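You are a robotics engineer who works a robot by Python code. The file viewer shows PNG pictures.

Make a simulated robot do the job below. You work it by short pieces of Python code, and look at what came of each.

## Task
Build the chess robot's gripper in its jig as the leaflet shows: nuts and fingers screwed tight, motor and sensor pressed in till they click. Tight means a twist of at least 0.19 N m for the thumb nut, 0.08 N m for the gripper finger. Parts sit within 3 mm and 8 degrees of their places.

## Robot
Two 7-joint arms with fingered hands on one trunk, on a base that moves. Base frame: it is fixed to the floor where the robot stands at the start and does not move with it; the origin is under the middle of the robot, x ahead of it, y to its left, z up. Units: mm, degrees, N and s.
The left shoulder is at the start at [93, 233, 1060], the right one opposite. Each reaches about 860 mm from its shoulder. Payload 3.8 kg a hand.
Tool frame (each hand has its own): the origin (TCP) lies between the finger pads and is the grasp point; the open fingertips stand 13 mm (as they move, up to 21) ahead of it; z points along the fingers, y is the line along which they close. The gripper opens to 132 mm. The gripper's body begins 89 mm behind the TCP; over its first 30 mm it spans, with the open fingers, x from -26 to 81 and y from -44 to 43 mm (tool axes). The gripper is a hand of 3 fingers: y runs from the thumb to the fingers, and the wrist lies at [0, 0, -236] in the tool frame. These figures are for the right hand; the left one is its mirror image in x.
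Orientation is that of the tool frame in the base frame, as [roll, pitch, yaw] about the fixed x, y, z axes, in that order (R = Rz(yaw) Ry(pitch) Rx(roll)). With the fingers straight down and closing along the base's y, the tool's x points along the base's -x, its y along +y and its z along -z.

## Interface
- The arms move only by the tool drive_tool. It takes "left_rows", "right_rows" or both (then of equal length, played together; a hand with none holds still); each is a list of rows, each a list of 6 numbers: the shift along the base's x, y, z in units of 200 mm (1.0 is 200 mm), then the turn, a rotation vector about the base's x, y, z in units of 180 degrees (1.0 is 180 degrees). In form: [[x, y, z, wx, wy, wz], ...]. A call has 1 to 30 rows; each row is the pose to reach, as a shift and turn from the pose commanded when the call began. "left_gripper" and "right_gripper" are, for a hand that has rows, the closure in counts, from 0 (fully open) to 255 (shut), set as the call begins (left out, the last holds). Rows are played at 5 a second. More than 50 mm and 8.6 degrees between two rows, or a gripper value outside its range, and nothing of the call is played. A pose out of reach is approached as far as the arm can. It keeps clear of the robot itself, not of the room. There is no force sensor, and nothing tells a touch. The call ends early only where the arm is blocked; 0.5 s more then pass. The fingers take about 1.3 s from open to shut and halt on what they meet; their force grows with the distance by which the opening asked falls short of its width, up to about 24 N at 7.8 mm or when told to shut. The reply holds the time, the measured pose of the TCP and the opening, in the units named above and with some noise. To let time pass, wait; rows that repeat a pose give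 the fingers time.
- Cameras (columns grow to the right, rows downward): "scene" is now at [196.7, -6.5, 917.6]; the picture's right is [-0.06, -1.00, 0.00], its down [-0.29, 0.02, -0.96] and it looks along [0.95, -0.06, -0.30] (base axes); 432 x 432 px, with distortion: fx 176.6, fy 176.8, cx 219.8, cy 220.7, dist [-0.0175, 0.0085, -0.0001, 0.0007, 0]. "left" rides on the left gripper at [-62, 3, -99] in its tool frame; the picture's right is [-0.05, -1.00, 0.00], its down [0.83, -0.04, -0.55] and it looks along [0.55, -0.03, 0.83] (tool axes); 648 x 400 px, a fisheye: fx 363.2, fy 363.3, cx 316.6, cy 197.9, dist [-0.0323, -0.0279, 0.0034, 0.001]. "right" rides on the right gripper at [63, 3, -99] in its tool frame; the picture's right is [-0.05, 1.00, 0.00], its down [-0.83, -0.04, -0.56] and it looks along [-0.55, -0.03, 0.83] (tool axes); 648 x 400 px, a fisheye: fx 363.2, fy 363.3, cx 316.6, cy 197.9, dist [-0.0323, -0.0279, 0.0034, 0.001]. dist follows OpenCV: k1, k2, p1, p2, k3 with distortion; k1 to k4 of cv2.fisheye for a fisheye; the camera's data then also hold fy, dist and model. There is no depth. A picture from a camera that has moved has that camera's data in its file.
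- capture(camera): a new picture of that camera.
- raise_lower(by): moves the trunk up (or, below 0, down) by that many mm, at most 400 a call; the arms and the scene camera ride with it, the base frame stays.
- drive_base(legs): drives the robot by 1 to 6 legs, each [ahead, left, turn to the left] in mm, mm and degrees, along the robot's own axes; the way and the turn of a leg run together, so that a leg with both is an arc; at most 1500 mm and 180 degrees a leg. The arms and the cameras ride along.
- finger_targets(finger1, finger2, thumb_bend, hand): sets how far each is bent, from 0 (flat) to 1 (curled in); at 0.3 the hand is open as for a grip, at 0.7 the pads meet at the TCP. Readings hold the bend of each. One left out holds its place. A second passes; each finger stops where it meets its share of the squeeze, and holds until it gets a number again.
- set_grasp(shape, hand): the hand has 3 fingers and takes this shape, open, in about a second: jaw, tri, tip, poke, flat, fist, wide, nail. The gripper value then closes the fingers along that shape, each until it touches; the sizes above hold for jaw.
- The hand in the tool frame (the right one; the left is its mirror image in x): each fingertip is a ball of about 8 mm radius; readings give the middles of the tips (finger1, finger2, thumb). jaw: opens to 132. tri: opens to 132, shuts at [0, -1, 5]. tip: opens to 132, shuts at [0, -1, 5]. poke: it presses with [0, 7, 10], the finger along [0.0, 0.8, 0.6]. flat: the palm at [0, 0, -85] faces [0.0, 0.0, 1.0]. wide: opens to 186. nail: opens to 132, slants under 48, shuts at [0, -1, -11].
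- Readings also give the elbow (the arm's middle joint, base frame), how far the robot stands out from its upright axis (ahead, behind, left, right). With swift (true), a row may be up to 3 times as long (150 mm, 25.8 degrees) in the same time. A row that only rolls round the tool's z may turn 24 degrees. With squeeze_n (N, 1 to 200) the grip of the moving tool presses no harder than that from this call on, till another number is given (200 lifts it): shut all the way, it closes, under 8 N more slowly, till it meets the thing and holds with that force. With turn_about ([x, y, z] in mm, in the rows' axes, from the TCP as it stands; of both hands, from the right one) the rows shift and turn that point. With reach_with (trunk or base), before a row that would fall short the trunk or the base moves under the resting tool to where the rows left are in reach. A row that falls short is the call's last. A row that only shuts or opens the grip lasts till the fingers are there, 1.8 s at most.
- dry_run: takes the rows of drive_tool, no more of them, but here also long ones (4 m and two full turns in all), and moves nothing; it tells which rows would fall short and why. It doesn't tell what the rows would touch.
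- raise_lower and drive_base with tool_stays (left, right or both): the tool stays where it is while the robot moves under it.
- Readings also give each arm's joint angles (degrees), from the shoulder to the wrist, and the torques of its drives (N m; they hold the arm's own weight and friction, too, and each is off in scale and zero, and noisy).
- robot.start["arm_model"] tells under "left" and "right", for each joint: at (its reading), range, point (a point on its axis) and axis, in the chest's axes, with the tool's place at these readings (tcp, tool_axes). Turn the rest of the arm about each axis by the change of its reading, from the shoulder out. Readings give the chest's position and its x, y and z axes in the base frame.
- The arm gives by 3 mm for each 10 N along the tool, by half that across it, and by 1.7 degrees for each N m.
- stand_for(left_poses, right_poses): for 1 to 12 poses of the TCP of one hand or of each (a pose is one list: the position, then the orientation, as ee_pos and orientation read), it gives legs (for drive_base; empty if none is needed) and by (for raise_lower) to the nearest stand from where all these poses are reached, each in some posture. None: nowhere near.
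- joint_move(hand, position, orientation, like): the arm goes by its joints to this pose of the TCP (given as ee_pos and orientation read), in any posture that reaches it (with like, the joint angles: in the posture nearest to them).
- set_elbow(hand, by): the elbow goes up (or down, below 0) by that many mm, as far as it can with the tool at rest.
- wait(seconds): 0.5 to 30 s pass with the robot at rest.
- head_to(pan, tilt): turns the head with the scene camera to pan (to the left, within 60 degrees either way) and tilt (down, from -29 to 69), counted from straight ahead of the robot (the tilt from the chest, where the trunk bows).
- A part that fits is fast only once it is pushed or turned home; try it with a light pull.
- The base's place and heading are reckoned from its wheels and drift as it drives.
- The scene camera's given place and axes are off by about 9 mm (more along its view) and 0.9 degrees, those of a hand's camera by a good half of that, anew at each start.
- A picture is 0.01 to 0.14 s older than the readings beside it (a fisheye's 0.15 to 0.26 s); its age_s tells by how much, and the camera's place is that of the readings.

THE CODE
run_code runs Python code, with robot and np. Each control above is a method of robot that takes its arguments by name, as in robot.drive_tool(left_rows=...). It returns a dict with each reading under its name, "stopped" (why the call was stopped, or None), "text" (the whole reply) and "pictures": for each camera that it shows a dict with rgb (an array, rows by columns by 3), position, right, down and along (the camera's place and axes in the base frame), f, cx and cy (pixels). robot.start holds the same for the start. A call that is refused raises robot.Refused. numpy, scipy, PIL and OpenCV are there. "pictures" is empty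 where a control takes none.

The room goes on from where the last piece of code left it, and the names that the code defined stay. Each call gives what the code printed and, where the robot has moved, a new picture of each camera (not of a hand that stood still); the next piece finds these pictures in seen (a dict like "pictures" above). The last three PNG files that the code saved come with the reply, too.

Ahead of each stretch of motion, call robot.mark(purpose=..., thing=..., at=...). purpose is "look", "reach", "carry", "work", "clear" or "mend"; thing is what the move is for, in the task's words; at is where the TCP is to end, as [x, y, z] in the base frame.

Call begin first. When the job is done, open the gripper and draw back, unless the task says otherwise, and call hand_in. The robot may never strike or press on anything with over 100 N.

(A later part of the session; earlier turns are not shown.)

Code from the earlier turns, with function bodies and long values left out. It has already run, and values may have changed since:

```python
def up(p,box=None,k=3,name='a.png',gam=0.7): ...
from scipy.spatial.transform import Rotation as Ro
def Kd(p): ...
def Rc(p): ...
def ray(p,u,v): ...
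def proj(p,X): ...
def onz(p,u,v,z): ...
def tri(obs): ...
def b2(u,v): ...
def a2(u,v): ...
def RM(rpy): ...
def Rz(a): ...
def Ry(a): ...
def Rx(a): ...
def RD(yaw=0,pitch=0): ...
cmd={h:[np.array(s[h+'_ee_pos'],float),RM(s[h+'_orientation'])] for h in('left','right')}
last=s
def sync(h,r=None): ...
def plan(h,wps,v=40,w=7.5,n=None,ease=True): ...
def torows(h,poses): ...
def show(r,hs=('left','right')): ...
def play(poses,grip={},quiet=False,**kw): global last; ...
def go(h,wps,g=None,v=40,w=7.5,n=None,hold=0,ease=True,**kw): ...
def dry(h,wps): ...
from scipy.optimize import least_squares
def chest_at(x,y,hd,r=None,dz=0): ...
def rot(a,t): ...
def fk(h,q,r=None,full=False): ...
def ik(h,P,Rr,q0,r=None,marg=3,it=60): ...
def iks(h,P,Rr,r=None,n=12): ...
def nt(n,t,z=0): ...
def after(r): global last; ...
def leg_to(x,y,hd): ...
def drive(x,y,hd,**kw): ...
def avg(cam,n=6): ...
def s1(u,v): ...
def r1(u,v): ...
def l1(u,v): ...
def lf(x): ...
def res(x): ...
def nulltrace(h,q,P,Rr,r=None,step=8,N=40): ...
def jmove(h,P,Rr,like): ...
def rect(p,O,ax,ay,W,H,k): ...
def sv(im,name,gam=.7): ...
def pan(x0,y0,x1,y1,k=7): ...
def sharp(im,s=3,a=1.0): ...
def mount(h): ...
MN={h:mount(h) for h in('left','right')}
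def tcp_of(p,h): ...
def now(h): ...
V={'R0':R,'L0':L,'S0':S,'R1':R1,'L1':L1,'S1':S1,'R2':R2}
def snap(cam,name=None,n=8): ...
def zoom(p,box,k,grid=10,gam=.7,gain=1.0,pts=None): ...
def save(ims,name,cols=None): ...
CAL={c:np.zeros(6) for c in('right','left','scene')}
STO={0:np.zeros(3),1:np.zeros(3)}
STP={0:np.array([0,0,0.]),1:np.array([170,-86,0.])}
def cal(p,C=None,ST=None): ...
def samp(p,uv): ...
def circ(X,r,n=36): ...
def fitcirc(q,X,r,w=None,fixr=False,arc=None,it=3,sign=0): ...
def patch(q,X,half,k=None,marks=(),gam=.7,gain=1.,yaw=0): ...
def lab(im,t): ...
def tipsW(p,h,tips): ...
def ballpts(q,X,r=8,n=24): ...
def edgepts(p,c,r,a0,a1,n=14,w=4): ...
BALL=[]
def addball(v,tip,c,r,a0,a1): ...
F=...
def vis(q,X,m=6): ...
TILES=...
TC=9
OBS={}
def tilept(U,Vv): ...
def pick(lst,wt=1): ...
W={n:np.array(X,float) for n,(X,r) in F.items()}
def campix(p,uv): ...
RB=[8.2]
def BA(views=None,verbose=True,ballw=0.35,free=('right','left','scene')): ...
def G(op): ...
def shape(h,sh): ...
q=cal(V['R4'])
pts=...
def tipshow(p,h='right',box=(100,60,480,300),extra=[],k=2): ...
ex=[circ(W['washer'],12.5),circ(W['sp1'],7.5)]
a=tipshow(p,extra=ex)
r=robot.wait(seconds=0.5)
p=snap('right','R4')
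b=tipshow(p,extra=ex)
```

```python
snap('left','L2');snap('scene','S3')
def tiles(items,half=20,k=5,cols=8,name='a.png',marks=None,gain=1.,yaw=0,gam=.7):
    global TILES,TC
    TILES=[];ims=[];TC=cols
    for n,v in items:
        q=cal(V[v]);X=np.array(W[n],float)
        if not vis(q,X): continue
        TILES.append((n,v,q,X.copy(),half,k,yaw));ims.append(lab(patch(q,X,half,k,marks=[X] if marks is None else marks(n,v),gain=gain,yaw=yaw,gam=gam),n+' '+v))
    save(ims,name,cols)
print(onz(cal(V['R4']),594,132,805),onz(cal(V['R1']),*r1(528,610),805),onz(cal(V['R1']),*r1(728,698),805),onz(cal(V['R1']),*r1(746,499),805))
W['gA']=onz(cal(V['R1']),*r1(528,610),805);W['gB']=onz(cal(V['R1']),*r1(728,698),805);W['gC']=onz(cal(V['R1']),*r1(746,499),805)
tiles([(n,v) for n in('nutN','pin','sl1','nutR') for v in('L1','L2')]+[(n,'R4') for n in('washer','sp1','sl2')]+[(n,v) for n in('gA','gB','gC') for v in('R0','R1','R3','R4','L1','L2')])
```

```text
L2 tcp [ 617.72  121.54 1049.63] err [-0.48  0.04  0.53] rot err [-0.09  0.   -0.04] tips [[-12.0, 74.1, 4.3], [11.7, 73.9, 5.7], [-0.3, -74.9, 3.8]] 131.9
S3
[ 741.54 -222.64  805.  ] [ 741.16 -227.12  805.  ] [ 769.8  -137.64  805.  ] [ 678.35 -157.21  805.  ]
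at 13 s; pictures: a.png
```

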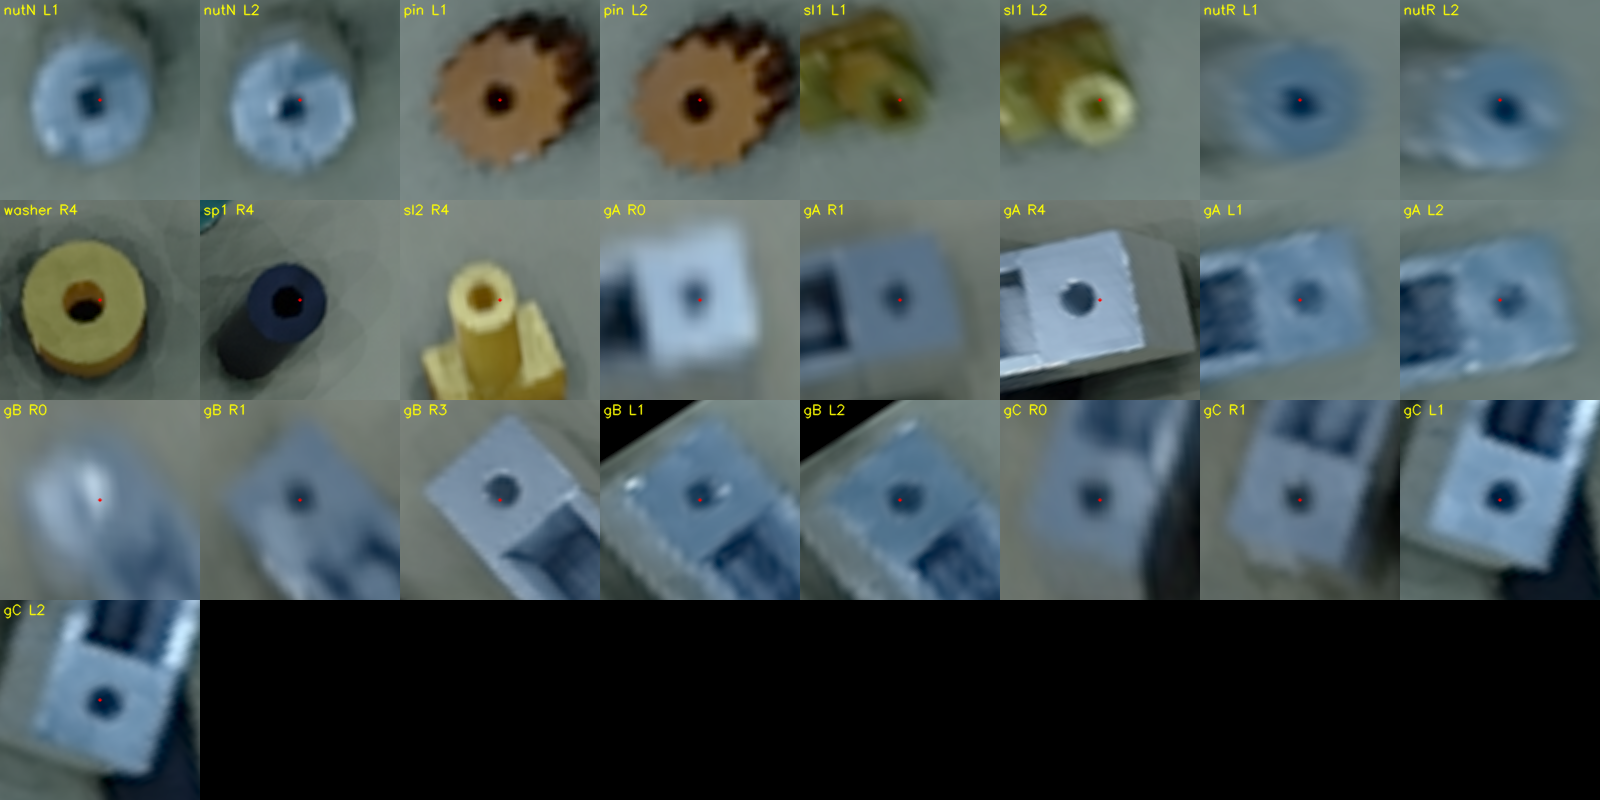

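```python
pick([(291,108),(697,105),(1097,110),(1503,109),(84,302),(287,302),(483,297),(695,298),(897,297),(1078,298),(1307,298),(1510,300),(299,497),(503,490),(700,494),(905,498),(1094,498),(1298,499),(1502,497),(104,703)])
from scipy.sparse import lil_matrix
VO={};VS={'R1':(1.5,.1),'L1':(1.5,.1),'S1':(1.5,.1),'R2':(2,.5),'R3':(4,.5),'S2':(1,.2)}
DEFS=(.25,.04)
def cal(p,C=None,ST=None,vo=None):
    C=CAL if C is None else C; ST=STO if ST is None else ST
    c=C[p['cam']]
    if '_R' not in p:
        U,_,Vt=np.linalg.svd(Rc(p));p['_R']=U@Vt
    Rm=p['_R']; pos=np.array(p['position'])+Rm@c[:3]
    def rv(a):
        a=np.radians(a);n=np.linalg.norm(a);return rot(a/n,n) if n>1e-12 else np.eye(3)
    Rm=Rm@rv(c[3:])
    if vo is None: vo=VO.get(p.get('name'),np.zeros(6))
    pos=pos+vo[:3];Rm=rv(vo[3:])@Rm
    st=ST[p['stand']];Z=rot([0,0,1],np.radians(st[2]));o=STP[p['stand']]
    pos=Z@(pos-o)+o+[st[0],st[1],0];Rm=Z@Rm
    q={k:p[k] for k in('f','fy','cx','cy','dist','model','rgb')};q.update(position=pos,right=Rm[:,0],down=Rm[:,1],along=Rm[:,2]);return q
for k,p in V.items(): p['name']=k
RB=np.array([8.2,8.2]);ZP={}
def BA(verbose=True,ballw=0.35,names_show=None):
    obs=OBS
    names=sorted({n for n,v in obs if sum(1 for m,w in obs if m==n)>1 or n in ZP});obs={k:v for k,v in obs.items() if k[0] in names}
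    stands=[k for k in STO if k!=1]; vs=sorted({v for n,v in obs})
    byv={v:([names.index(n) for n,w in obs if w==v],np.array([obs[(n,w)][0] for n,w in obs if w==v]),np.array([obs[(n,w)][1] for n,w in obs if w==v])) for v in vs}
    br=[(V[v]['cam'],tip,campix(V[v],e)) for v,tip,e in BALL]
    cams=['right','left','scene'];iS=20;iV=iS+3*len(stands);iX=iV+6*len(vs)
    def unpack(x):
        C={c:x[6*i:6*i+6] for i,c in enumerate(cams)};ST={1:np.zeros(3)};ST.update({k:x[iS+3*i:iS+3+3*i] for i,k in enumerate(stands)})
        return C,ST,x[18:20],x[iV:iX].reshape(-1,6),x[iX:].reshape(-1,3)
    dep=[]
    def f(x,rep=False,mk=False):
        C,ST,rb,O,X=unpack(x);e=[]
        for j,v in enumerate(vs):
            i,uv,w=byv[v];d=(proj(cal(V[v],C,ST,O[j]),X[i])-uv);e.append((d*w[:,None]).ravel())
            sg=VS.get(v,DEFS);e.append(.4*O[j]/np.repeat(sg,3))
            if mk:
                ci=6*cams.index(V[v]['cam']);base=list(range(ci,ci+6))+list(range(iV+6*j,iV+6*j+6))
                if V[v]['stand']!=1: k=iS+3*stands.index(V[v]['stand']);base+=[k,k+1,k+2]
                for ii in i: dep.extend([base+[iX+3*ii,iX+3*ii+1,iX+3*ii+2]]*2)
                dep.extend([[iV+6*j+k] for k in range(6)])
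            if rep: print(v,'rms %.2f'%np.sqrt((d**2).mean()),O[j],[(names[j],dd.round(1)) for j,dd in zip(i,d) if np.abs(dd).max()>1.0])
        eb=[]
        for h,tip,rr in br:
            c=Ro.from_rotvec(np.radians(C[h][3:])).inv().apply(MN[h][1].T@(tip-MN[h][0])-C[h][:3])
            eb.append(np.linalg.norm(np.cross(rr,c),axis=1)-rb[int(tip[1]<0)])
            if mk: ci=6*cams.index(h);dep.extend([list(range(ci,ci+6))+[18,19]]*len(rr))
        if rep: print('balls',np.array([np.median(b) for b in eb]),rb)
        e+= [b*3*ballw for b in eb]
        for i,c in enumerate(cams):
            e.append(C[c]/np.r_[[8]*3,[1.]*3]*.4)
            if mk: dep.extend([[6*i+k] for k in range(6)])
        for i,k in enumerate(stands):
            e.append(ST[k]/np.array([10,10,1])*.4)
            if mk: dep.extend([[iS+3*i+k] for k in range(3)])
        for n,(z,sd) in ZP.items():
            if n in names:
                e.append([.4*(X[names.index(n),2]-z)/sd])
                if mk: dep.append([iX+3*names.index(n)+2])
        return np.concatenate(e)
    x=np.r_[np.concatenate([CAL[c] for c in cams]),RB,np.concatenate([STO[k] for k in stands]),np.concatenate([VO.get(v,np.zeros(6)) for v in vs]),np.concatenate([W[n] for n in names])]
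    e=f(x,mk=True);Sp=lil_matrix((len(e),len(x)))
    for i,d in enumerate(dep):Sp[i,d]=1
    from scipy.optimize._numdiff import approx_derivative,group_columns
    grp=group_columns(Sp)
    for it in range(8):
        e=f(x);J=approx_derivative(f,x,method='2-point',abs_step=1e-4,sparsity=(Sp,grp)).toarray();w=(1+(e/.8)**2)**-.75
        H=J.T@(J*w[:,None])+1e-8*np.eye(len(x));dx=-np.linalg.solve(H,J.T@(w*e));x=x+dx
        if np.abs(dx).max()<.01:break
    C,ST,RB[:],O,X=unpack(x);CAL.update(C);STO.update(ST);W.update(dict(zip(names,X)));VO.update(dict(zip(vs,O)))
    sd=np.sqrt(np.diag(np.linalg.inv(H)))*.4
    if verbose:
        f(x,True)
        for i,c in enumerate(cams):print(c,CAL[c],'sd',sd[6*i:6*i+6])
        print(STO)
    for i,n in enumerate(names):
        if (names_show is None and verbose) or (names_show and n in names_show):print(n,W[n],sd[iX+3*i:][:3])
BALL[:]=[b for b in BALL if b[0]!='R3']
e=[addball('R4',[0,-29.1,4.3],(213,189),23.5,-50,100),addball('R4',[12,27.8,5.1],(377,151),25,100,230),addball('R4',[-12,27.8,5.1],(375,212),23,110,230)]
save(zoom(V['R4'],(160,110,440,260),4,20,pts=np.vstack(e)),'a.png')
BA()
```

```text
L0 rms 0.24 [-0.02 -0.05  0.08 -0.02  0.   -0.01] []
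L1 rms 0.13 [-0.81  0.13  0.41 -0.01 -0.   -0.  ] []
L2 rms 0.15 [ 0.05  0.03 -0.07  0.   -0.01  0.01] []
R0 rms 0.15 [ 0.02  0.05 -0.06  0.02  0.01  0.01] []
R1 rms 0.12 [-1.    2.33  0.86  0.01  0.    0.03] []
R2 rms 0.10 [ 0.97 -0.22  1.42  0.11  0.01 -0.03] []
R3 rms 0.07 [-2.2   2.2   1.11  0.13 -0.04  0.17] []
R4 rms 0.05 [-0.01 -0.09 -0.01 -0.01 -0.    0.  ] []
balls [ 0.05  0.04  0.2   0.03 -0.44 -0.09 -0.15 -0.12  0.2   0.09 -0.1   0.1
  0.1   0.21  0.46] [7.91 9.23]
right [ 7.1  -1.75  1.    0.07  0.24 -0.17] sd [0.23 0.2  0.19 0.09 0.09 0.07]
left [-1.54 -0.24  8.78 -0.12 -0.12  0.19] sd [0.32 0.33 0.18 0.15 0.1  0.07]
scene [-0. -0. -0.  0.  0.  0.] sd [8. 8. 8. 1. 1. 1.]
{0: array([ 1.14, -0.62,  0.03]), 1: array([0., 0., 0.])}
covC [ 553.88 -206.81  800.93] [0.56 0.59 0.9 ]
gA [ 741.55 -222.75  804.72] [0.36 0.5  0.52]
gB [ 770.68 -133.63  804.59] [0.52 0.59 0.72]
gC [ 678.8  -152.82  804.59] [0.5  0.55 0.71]
gear [680.52 267.84 790.64] [1.64 3.   2.38]
nutN [443.69 180.94 794.51] [0.79 0.79 1.18]
nutR [ 623.12 -383.58  794.46] [0.55 0.61 1.12]
pin [564.29 282.53 796.51] [0.71 1.08 1.52]
sensor [ 977.09 -308.37  803.72] [2.01 0.57 1.53]
sl1 [509.26 -94.69 796.67] [0.52 0.64 0.81]
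sl2 [ 881.35 -324.7   797.1 ] [1.14 0.37 1.02]
sl3 [1090.37 -319.98  797.81] [3.11 0.79 1.94]
sp1 [ 778.1  -396.51  802.7 ] [0.64 0.58 1.22]
sp2 [746.8  -80.72 800.45] [1.79 1.16 2.09]
washer [ 784.32 -340.81  787.  ] [0.56 0.32 1.08]
at 13 s; pictures: a.png
```

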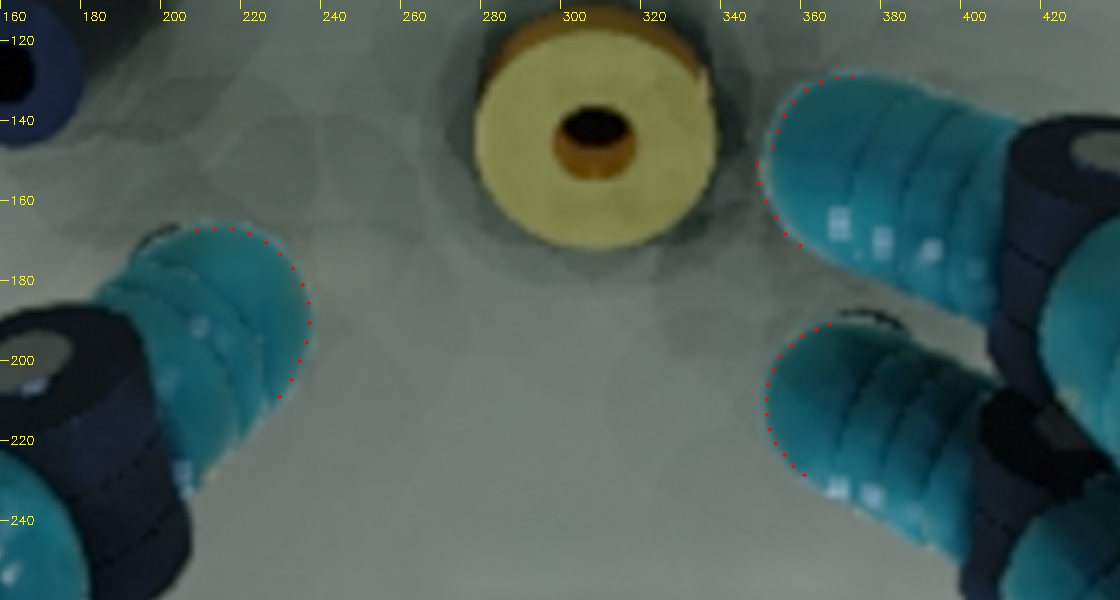

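```python
q=cal(V['R4'])
X,r_,e=fitcirc(q,W['washer'],12.5);print(X,r_,e)
X2,r2,e=fitcirc(q,X,4.2);print(X2,r2,e)
for z in (778,779,780,781): print(z,fitcirc(q,[X[0],X[1],z],r_,arc=(150,235),w=1.5,fixr=True))
ERR={'right':np.array([.3,.15,-.8]),'left':np.zeros(3)}
Rg=RD(13);Pg=X-Rg.apply([0,1.9,0]);Pg[2]=794
go('right',[(Pg-ERR['right'],Rg)],g=G(38),v=10,hold=2)
p=snap('right');print(last['right_joint torques'])
save(tipshow(p,extra=[circ(X,r_)],k=3),'a.png')
```

```text
[ 784.41 -340.71  787.  ] 12.148509905157562 0.03471204862200317
[ 784.46 -340.74  787.  ] 4.059103032003252 0.028351881737357386
778 (array([ 785.05, -340.64,  778.  ]), np.float64(12.148509905157562), np.float64(0.05546178328023474))
779 (array([ 784.7 , -340.67,  779.  ]), np.float64(12.148509905157562), np.float64(0.054604364898536206))
780 (array([ 784.34, -340.72,  780.  ]), np.float64(12.148509905157562), np.float64(0.0451946815680877))
781 (array([ 784.01, -340.75,  781.  ]), np.float64(12.148509905157562), np.float64(0.042133247232602915))
t 14.4 stopped None
  right [785.3, -342.6, 794.2] [179.9, 0.0, -167.0] open 38.8 q [97.5, 85.9, -73.1, 91.7, 95.9, -80.5, -61.2] err [ 0.77  0.12 -0.6 ]
R5 tcp [ 784.28 -343.51  792.92] err [-0.25 -0.8  -1.88] rot err [0.03 0.08 0.07] tips [[11.9, 26.5, 5.7], [-12.0, 26.4, 4.5], [-0.4, -27.7, 4.3]] 38.8
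[13.47, 5.73, 7.78, -1.04, 0.05, 0.03, -0.03]
at 14 s; pictures: scene, right, a.png
```

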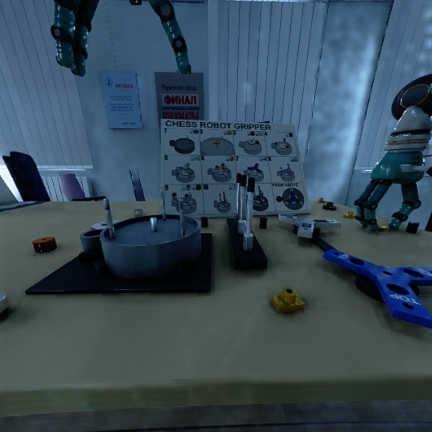

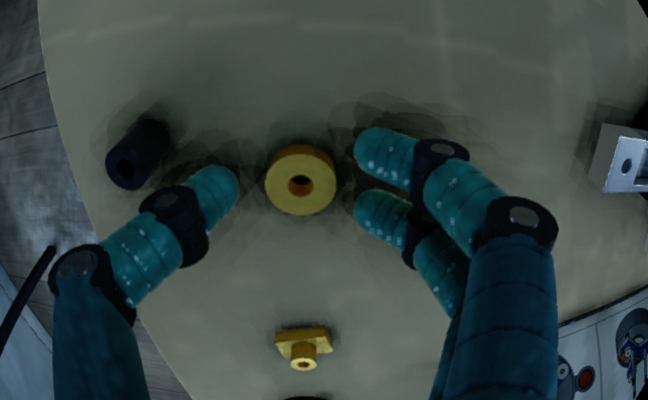

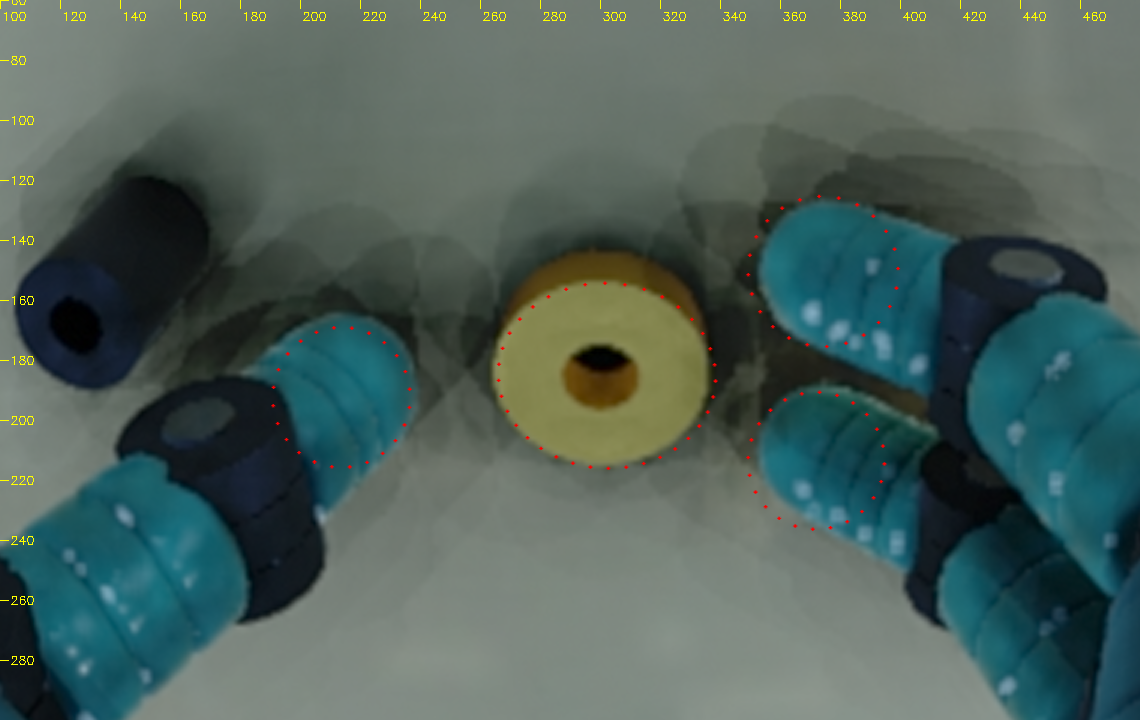

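```python
def grip(h,g,n=1,**kw):
    return play({h:[tuple(cmd[h])]*n},{h:g},**kw)
def rel(h,d,Rr=None): return (cmd[h][0]+np.array(d,float),Rr)
grip('right',255,squeeze_n=12)
print(last['right_fingertips'],last['right_bend'])
robot.mark(purpose='carry',thing='brass washer',at=[590,105,840])
go('right',[rel('right',[0,0,30])],v=10,hold=2)
p=snap('right');print(last['right_joint torques'])
save(tipshow(p,box=(200,100,420,280),k=5),'a.png')
save(zoom(snap('scene'),(350,150,432,240),8,20,gain=1.3),'b.png')
```

```text
t 15.9 stopped None
  right [785.2, -342.9, 794.4] [179.9, 0.0, -167.0] open 16.1 q [97.5, 85.9, -73.1, 91.7, 95.9, -80.5, -61.2] err [ 0.67 -0.18 -0.4 ]
[[11.7, 13.5, 4.9], [-12.0, 15.3, 4.8], [-0.3, -17.1, 4.1]] [0.67, 0.66, 0.64]
t 17.7 stopped None
  right [785.1, -342.6, 825.9] [179.9, 0.0, -167.0] open 0.1 q [99.9, 86.9, -71.3, 91.9, 97.2, -84.5, -61.3] err [0.57 0.12 1.1 ]
R6 tcp [ 784.   -343.42  824.5 ] err [-0.54 -0.7  -0.3 ] rot err [0.04 0.01 0.14] tips [[12.1, 1.6, 4.0], [-11.8, 1.9, 4.2], [0.6, -3.4, 3.2]] 0.1
[13.97, 5.78, 7.68, -0.84, 0.01, 0.05, 0.01]
S4
at 18 s; pictures: scene, right, a.png, b.png
```

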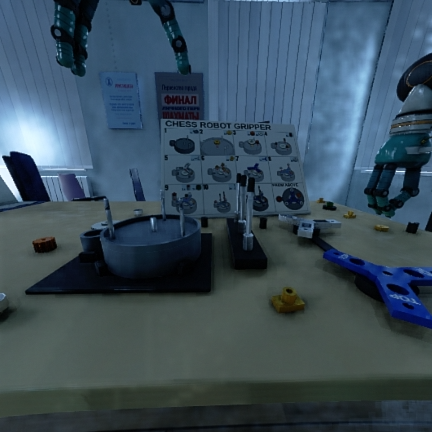

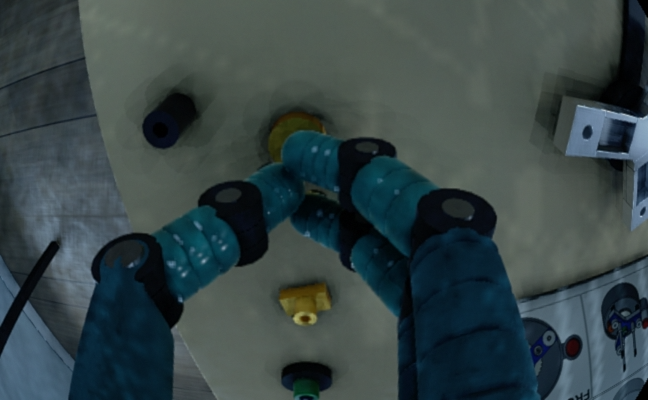

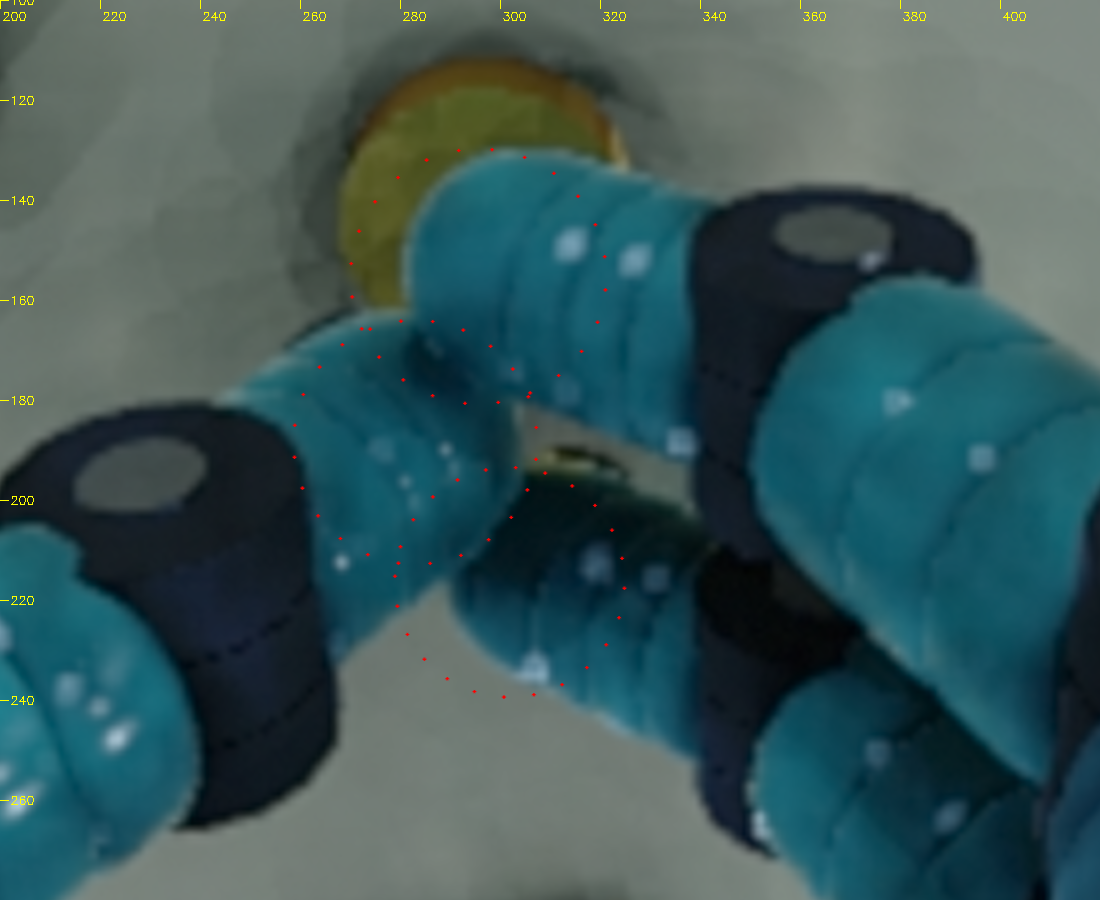

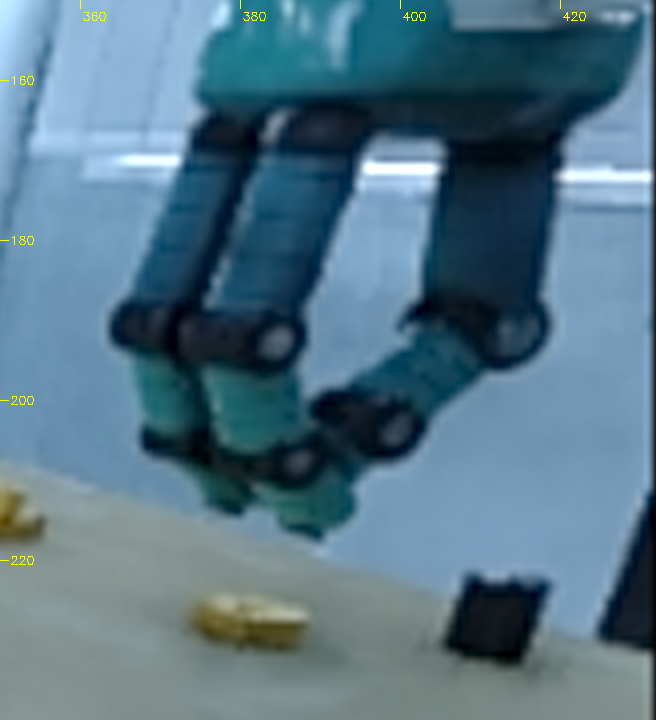

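```python
robot.mark(purpose='mend',thing='brass washer',at=[784,-342,782])
go('right',[rel('right',[0,0,16],RD(35))],v=10)
shape('right','nail')
go('right',[([785,-342.5,803],RD(35))],g=G(34),v=7,hold=3)
p=snap('right');print(last['right_joint torques'],last['right_bend'])
q=cal(p);X,r_,e=fitcirc(q,W['washer'],12.1,w=3);print(X,r_,e)
save(tipshow(p,box=(140,80,480,300),k=4,extra=[circ(X,r_)]),'a.png')
save(zoom(snap('scene'),(340,150,432,240),8,20,gain=1.3),'b.png')
```

```text
t 19.0 stopped None
  right [784.5, -343.0, 840.3] [180.0, -0.1, -145.0] open 0.1 q [100.1, 87.2, -69.1, 91.8, 97.4, -87.0, -83.3] err [-0.03 -0.28 -0.5 ]
t 22.4 stopped None
  right [786.0, -341.8, 802.1] [179.9, -0.1, -145.1] open 33.4 q [97.9, 85.9, -72.4, 91.5, 96.1, -81.7, -83.1] err [ 1.   0.7 -0.9]
R7 tcp [ 785.05 -341.81  802.51] err [ 0.05  0.69 -0.49] rot err [ 0.03  0.12 -0.12] tips [[11.8, 24.6, -10.6], [-10.9, 24.4, -10.6], [0.7, -24.6, -12.5]] 33.4
[13.88, 6.47, 7.64, -0.75, 0.01, 0.01, 0.02] [0.65, 0.65, 0.49]
[ 783.99 -342.87  787.  ] 12.160918167713891 0.07057666847987512
S5
at 22 s; pictures: scene, right, a.png, b.png
```

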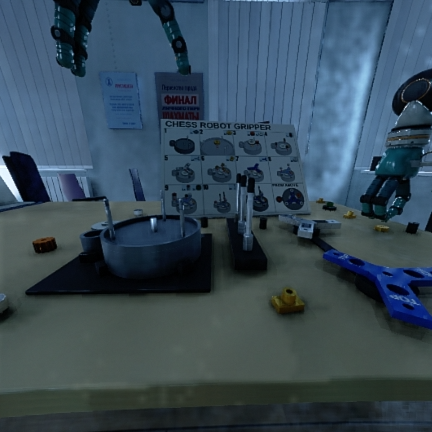

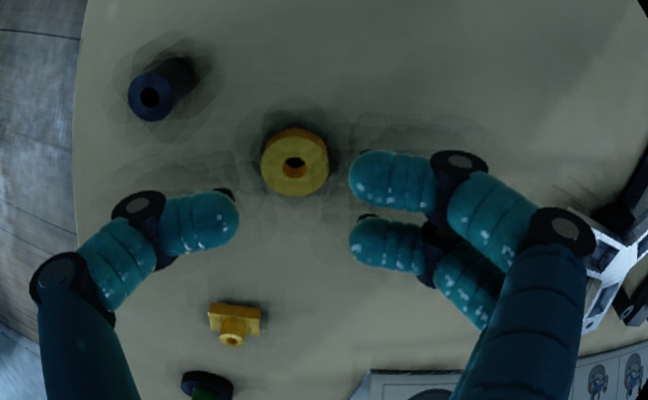

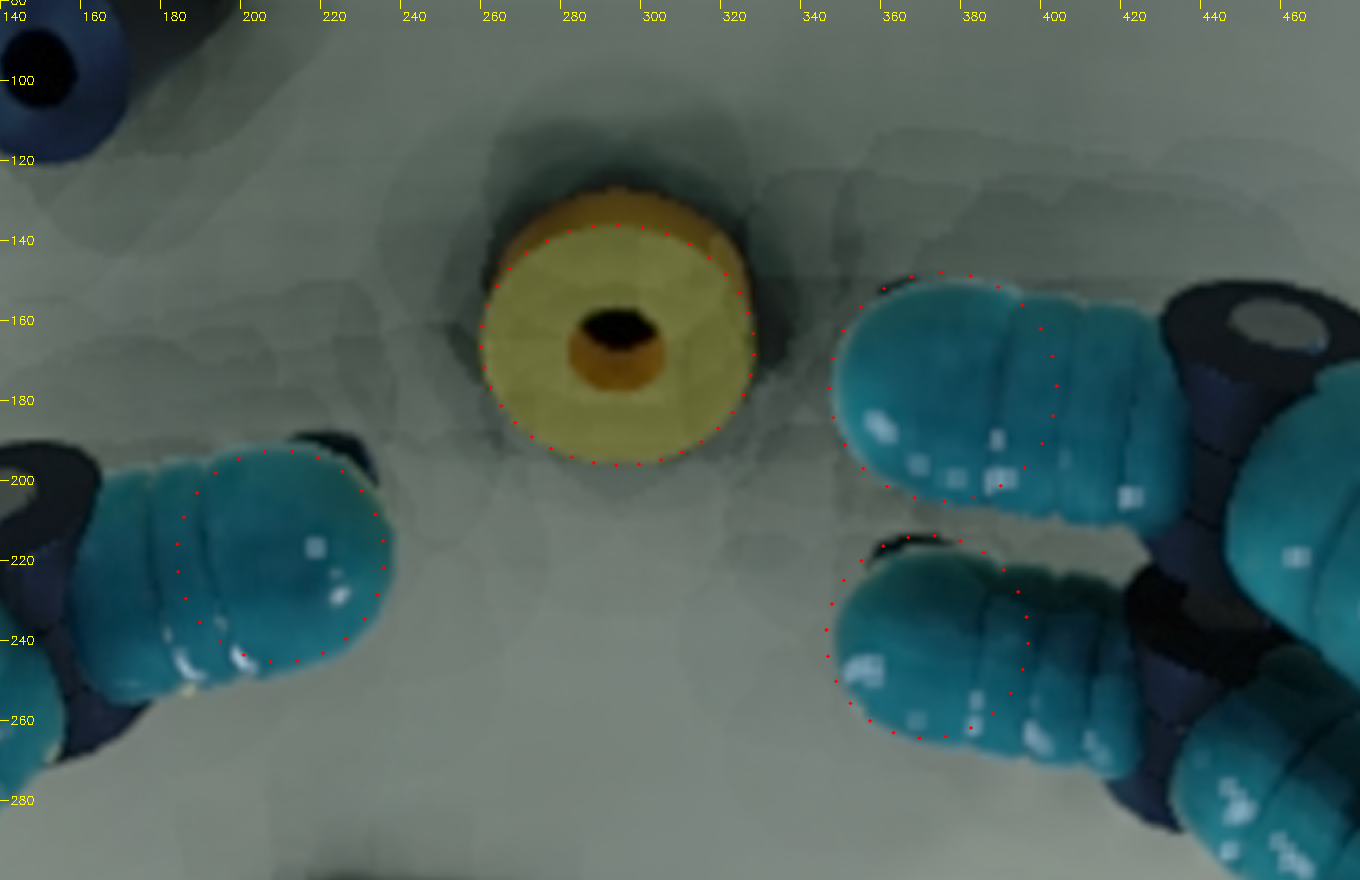

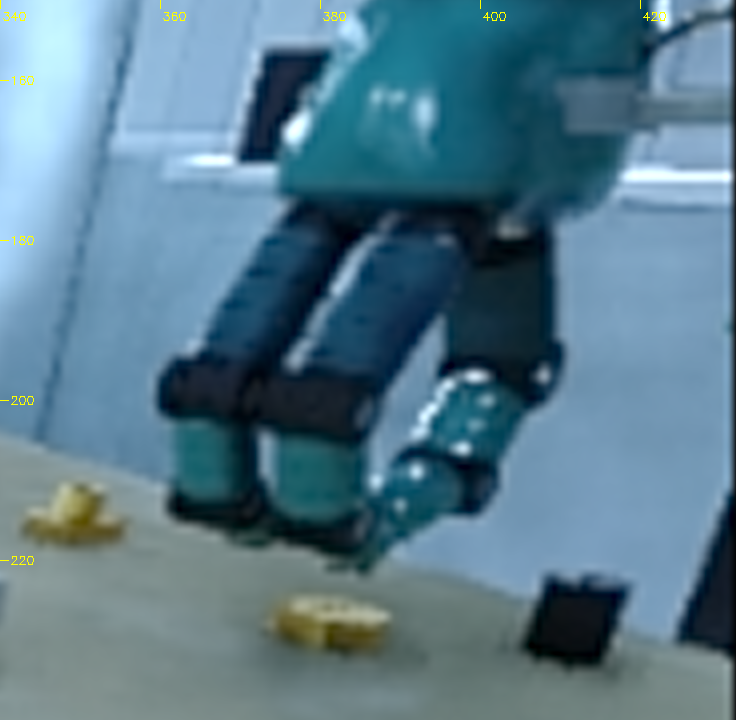

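```python
W['washer2']=X.copy()
def jac(h,r=None):
    r=r or last
    p,A,pts,axs=fk(h,r[h+'_joint angles'],r,True);return np.vstack([np.cross(axs,p-pts).T/1000,axs.T])
def dF(h,t0,r=None):
    r=r or last;J=jac(h,r);dt=np.array(r[h+'_joint torques'])-t0
    jz=J[2]; return -(jz@dt)/(jz@jz)    # upward force on the tool
def tq(h): return np.array(last[h+'_joint torques'])
Pg=X-RD(35).apply([0,1.0,0]);Pg[:2]-=[0.1,0.4]
go('right',[([Pg[0],Pg[1],783],None)],v=8,quiet=True);t0=tq('right');print(t0,last['right_ee_pos'],now('right')[0])
for z in (781,779.5,778.5,777.5,776.5,775.5):
    go('right',[([Pg[0],Pg[1],z],None)],quiet=True)
    f=dF('right',t0);print(z,tq('right'),round(f,1),last['right_ee_pos'],now('right')[0],last['right_fingertips'])
    if f>2.2:break
p=snap('right');save(tipshow(p,box=(140,100,480,320),k=4,extra=[circ(X,r_)]),'a.png')
save(zoom(snap('scene'),(340,150,432,240),8,20,gain=1.3),'b.png')
```

```text
[13.74  6.02  7.63 -0.96 -0.01  0.1  -0.01] [784.5, -343.4, 782.4] [ 783.64 -343.9   782.8 ]
781 [13.38  6.    7.54 -0.89 -0.05  0.07  0.05] 0.6 [785.2, -343.1, 781.0] [ 783.92 -344.56  781.31] [[11.8, 25.8, -10.5], [-12.7, 25.5, -10.4], [-0.1, -25.7, -12.1]]
779.5 [13.46  5.96  7.52 -0.66 -0.04  0.05  0.04] 0.5 [784.3, -345.3, 779.6] [ 785.03 -344.12  779.26] [[11.8, 25.8, -10.5], [-12.7, 25.5, -10.4], [-0.1, -25.7, -12.1]]
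778.5 [13.49  6.19  7.57 -0.87 -0.03  0.07  0.03] 0.3 [785.2, -342.3, 778.0] [ 784.16 -343.94  777.54] [[11.8, 25.8, -10.5], [-12.7, 25.5, -10.4], [-0.1, -25.7, -12.1]]
777.5 [13.66  6.07  7.5  -0.74 -0.05  0.06  0.04] 0.2 [784.9, -343.9, 777.3] [ 784.25 -344.    778.08] [[11.8, 25.8, -10.5], [-12.7, 25.5, -10.4], [-0.1, -25.7, -12.1]]
776.5 [12.95  5.73  7.1  -0.64  0.06  0.    0.01] 1.8 [785.0, -343.9, 777.0] [ 784.35 -344.03  777.82] [[11.8, 25.8, -10.5], [-12.7, 25.5, -10.4], [-0.1, -25.7, -12.1]]
775.5 [11.96  6.7   6.55 -1.25 -0.09 -0.07 -0.04] 3.0 [785.1, -344.2, 776.8] [ 784.45 -344.29  777.71] [[11.8, 25.8, -10.5], [-12.7, 25.5, -10.4], [-0.1, -25.7, -12.1]]
R8 tcp [ 784.45 -344.29  777.71] err [-0.01 -0.21  2.21] rot err [ 0.03  0.11 -0.1 ] tips [[11.8, 25.8, -10.5], [-12.7, 25.5, -10.4], [-0.1, -25.7, -12.1]] 34.2
S6
at 27 s; pictures: scene, right, a.png, b.png
```

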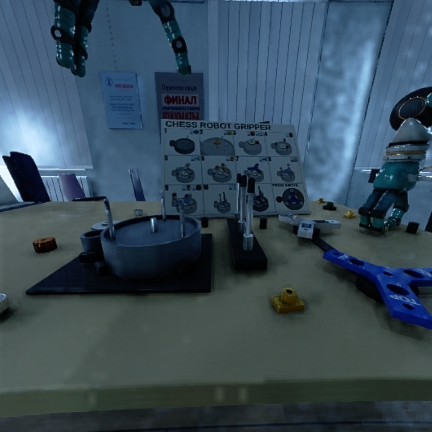

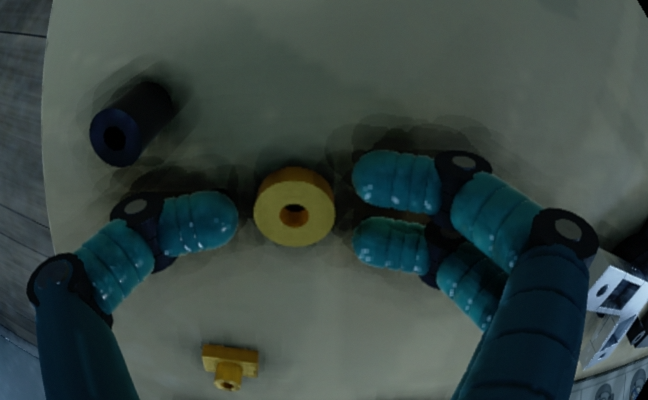

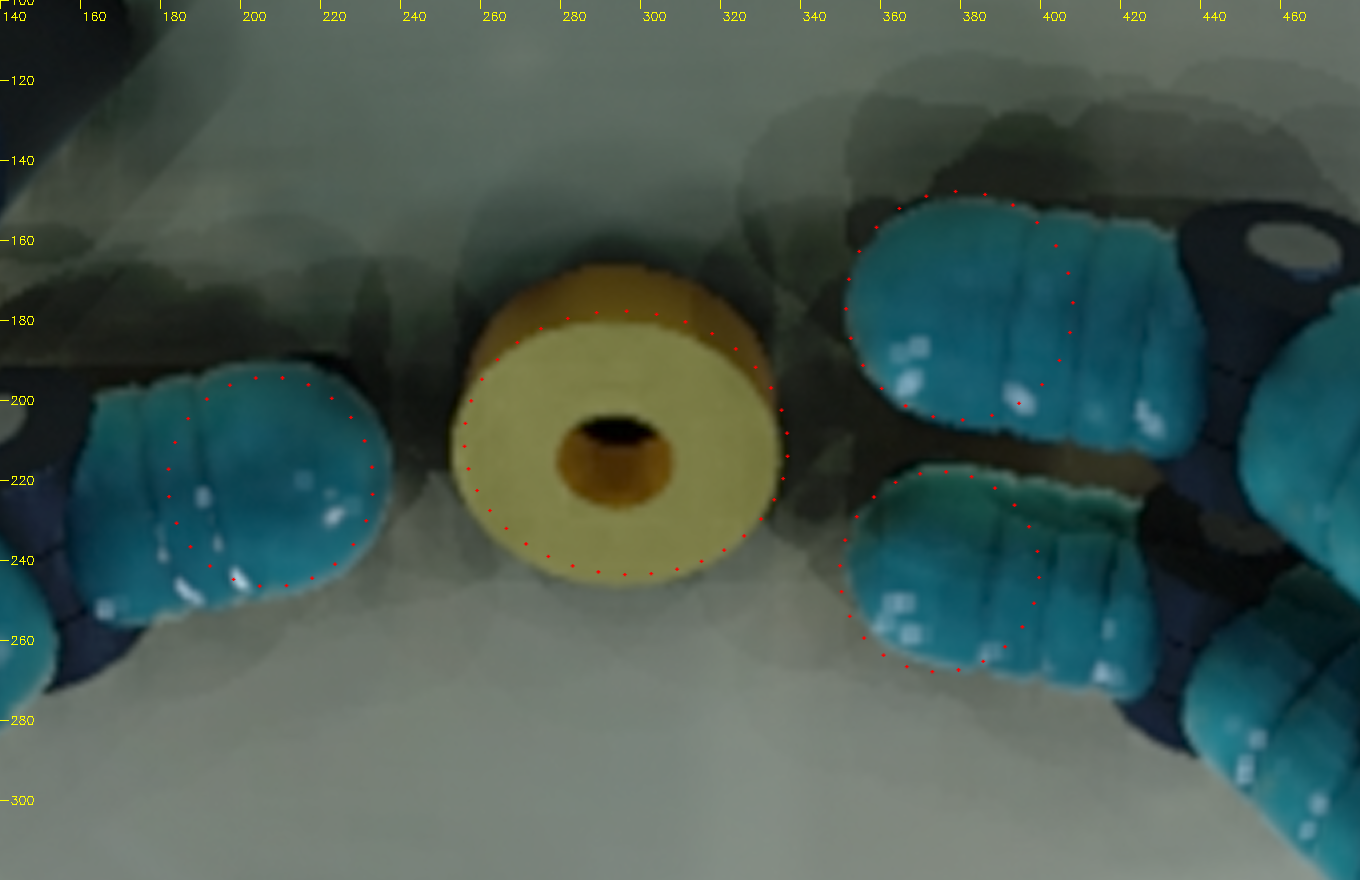

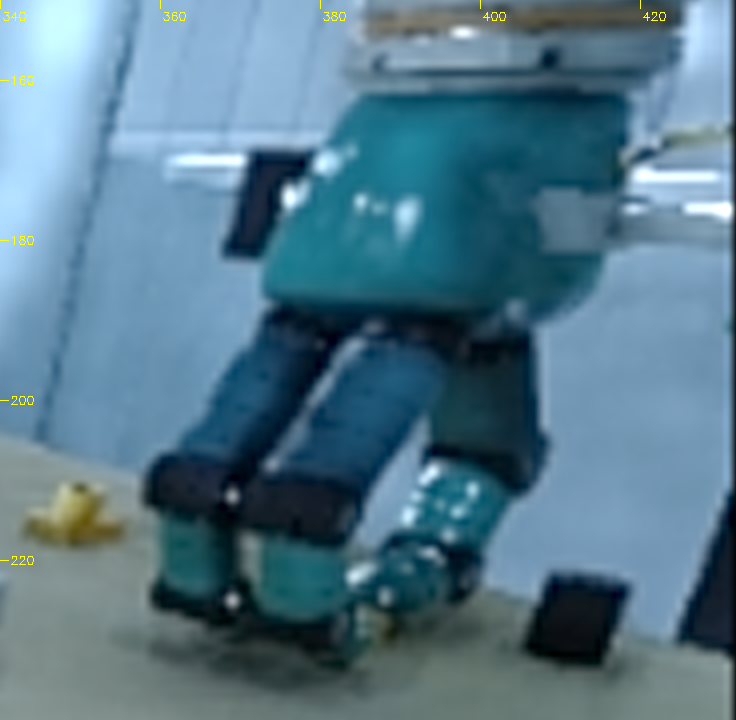

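```python
go('right',[rel('right',[0,0,1.0])],g=255,squeeze_n=5,hold=6,quiet=True);print(last['right_fingertips'],last['right_opening'])
p=snap('right');a=tipshow(p,box=(200,120,420,300),k=4)
go('right',[rel('right',[0,0,32])],v=8,ease=False,hold=2)
p=snap('right');b=tipshow(p,box=(200,120,420,300),k=4);save([a,b],'a.png')
save(zoom(snap('scene'),(340,150,432,240),8,20,gain=1.3),'b.png')
```

```text
[[13.4, 13.9, -11.1], [-11.9, 13.5, -11.5], [0.2, -18.0, -13.6]] 15.1
R9 tcp [ 784.25 -344.39  777.78] err [-0.22 -0.31  1.28] rot err [-0.01  0.12 -0.14] tips [[13.4, 13.9, -11.1], [-11.9, 13.5, -11.5], [0.2, -18.0, -13.6]] 15.1
t 30.2 stopped None
  right [784.5, -343.9, 808.6] [179.9, -0.1, -145.2] open 14.6 q [97.5, 86.4, -71.0, 91.9, 96.2, -82.6, -83.1] err [0.04 0.19 0.1 ]
R10 tcp [ 783.42 -344.35  808.81] err [-1.04 -0.26  0.31] rot err [ 0.02  0.11 -0.05] tips [[13.4, 13.9, -11.1], [-11.9, 13.5, -11.5], [0.4, -17.4, -11.7]] 14.6
S7
at 30 s; pictures: scene, right, a.png, b.png
```

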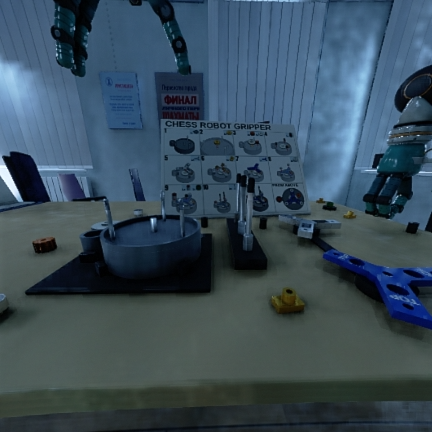

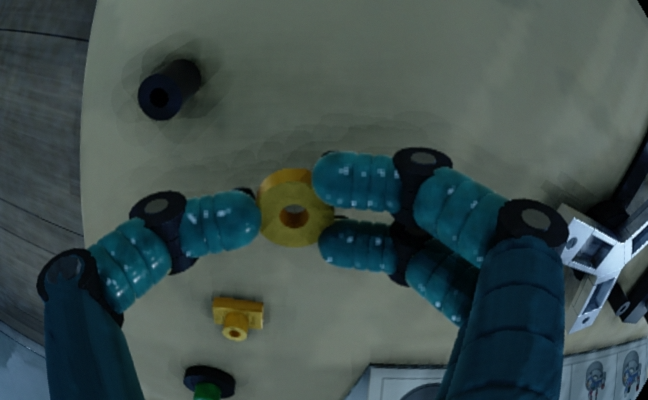

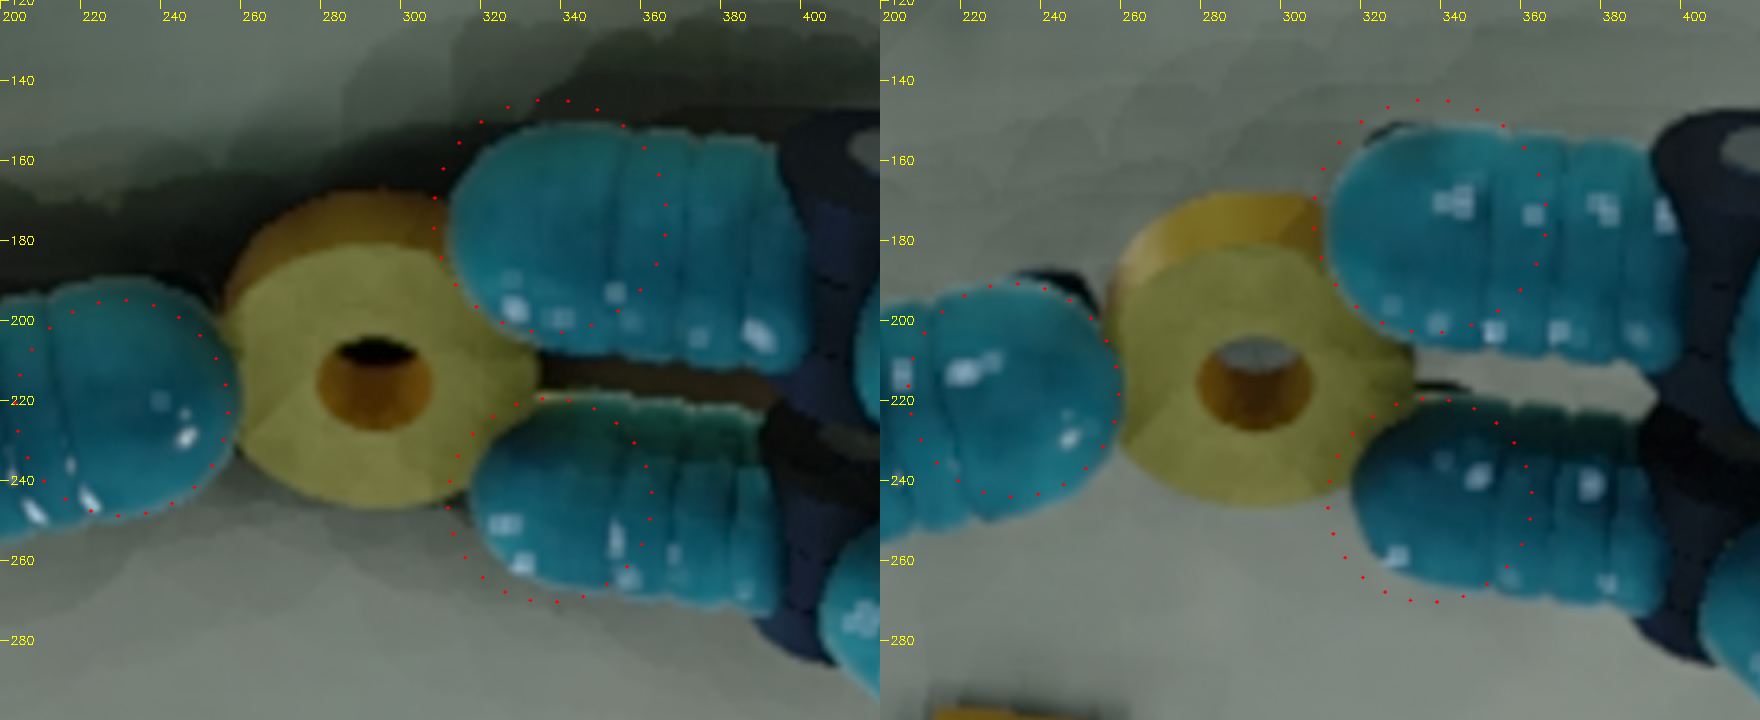

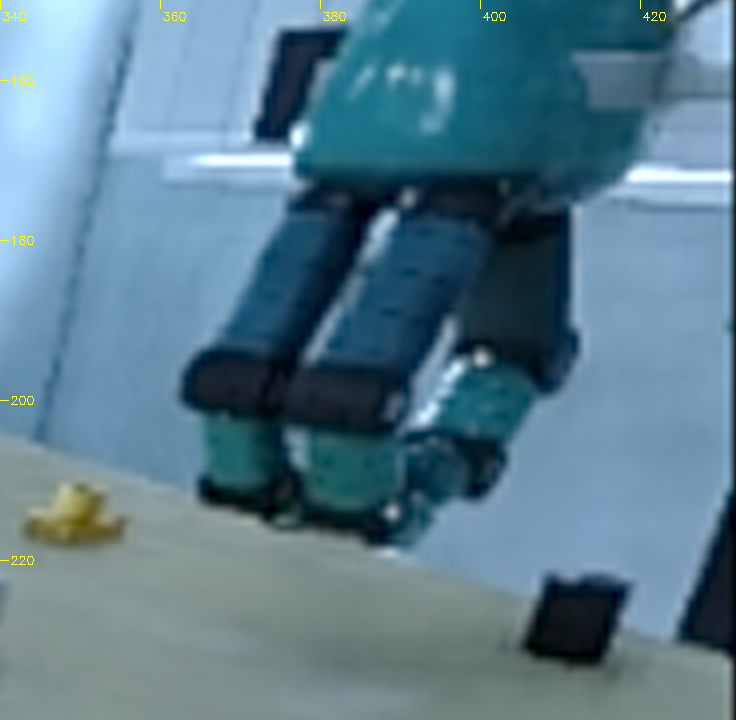

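```python
def usecmd(name,w=0.8,wr=0.8):
    p=V[name];h=p['cam']
    if 'pos0' not in p: p['pos0']=np.array(p['position']);p['R0']=Rc(p).copy()
    U,_,Vt=np.linalg.svd(p['R0']);Rt=Ro.from_matrix(U@Vt@MN[h][1].T);P=p['pos0']-Rt.apply(MN[h][0])
    Pc,Rc_=p['cmd'][h];P=P+w*(Pc-P);Rt=Ro.from_rotvec(wr*(Rc_*Rt.inv()).as_rotvec())*Rt
    M=Rt.as_matrix()@MN[h][1];p['position']=P+Rt.apply(MN[h][0]);p['right'],p['down'],p['along']=M.T;p['_R']=M
for v in('R4','R5','R6','R7','R10'): usecmd(v)
save(zoom(V['L2'],(215,10,435,180),7,10),'a.png')
save(zoom(V['R1'],(520,70,648,220),8,10),'b.png')
save(zoom(V['S7'],(70,185,220,290),10,10,gain=1.3),'c.png')
```

```text
at 30 s; pictures: a.png, b.png, c.png
```

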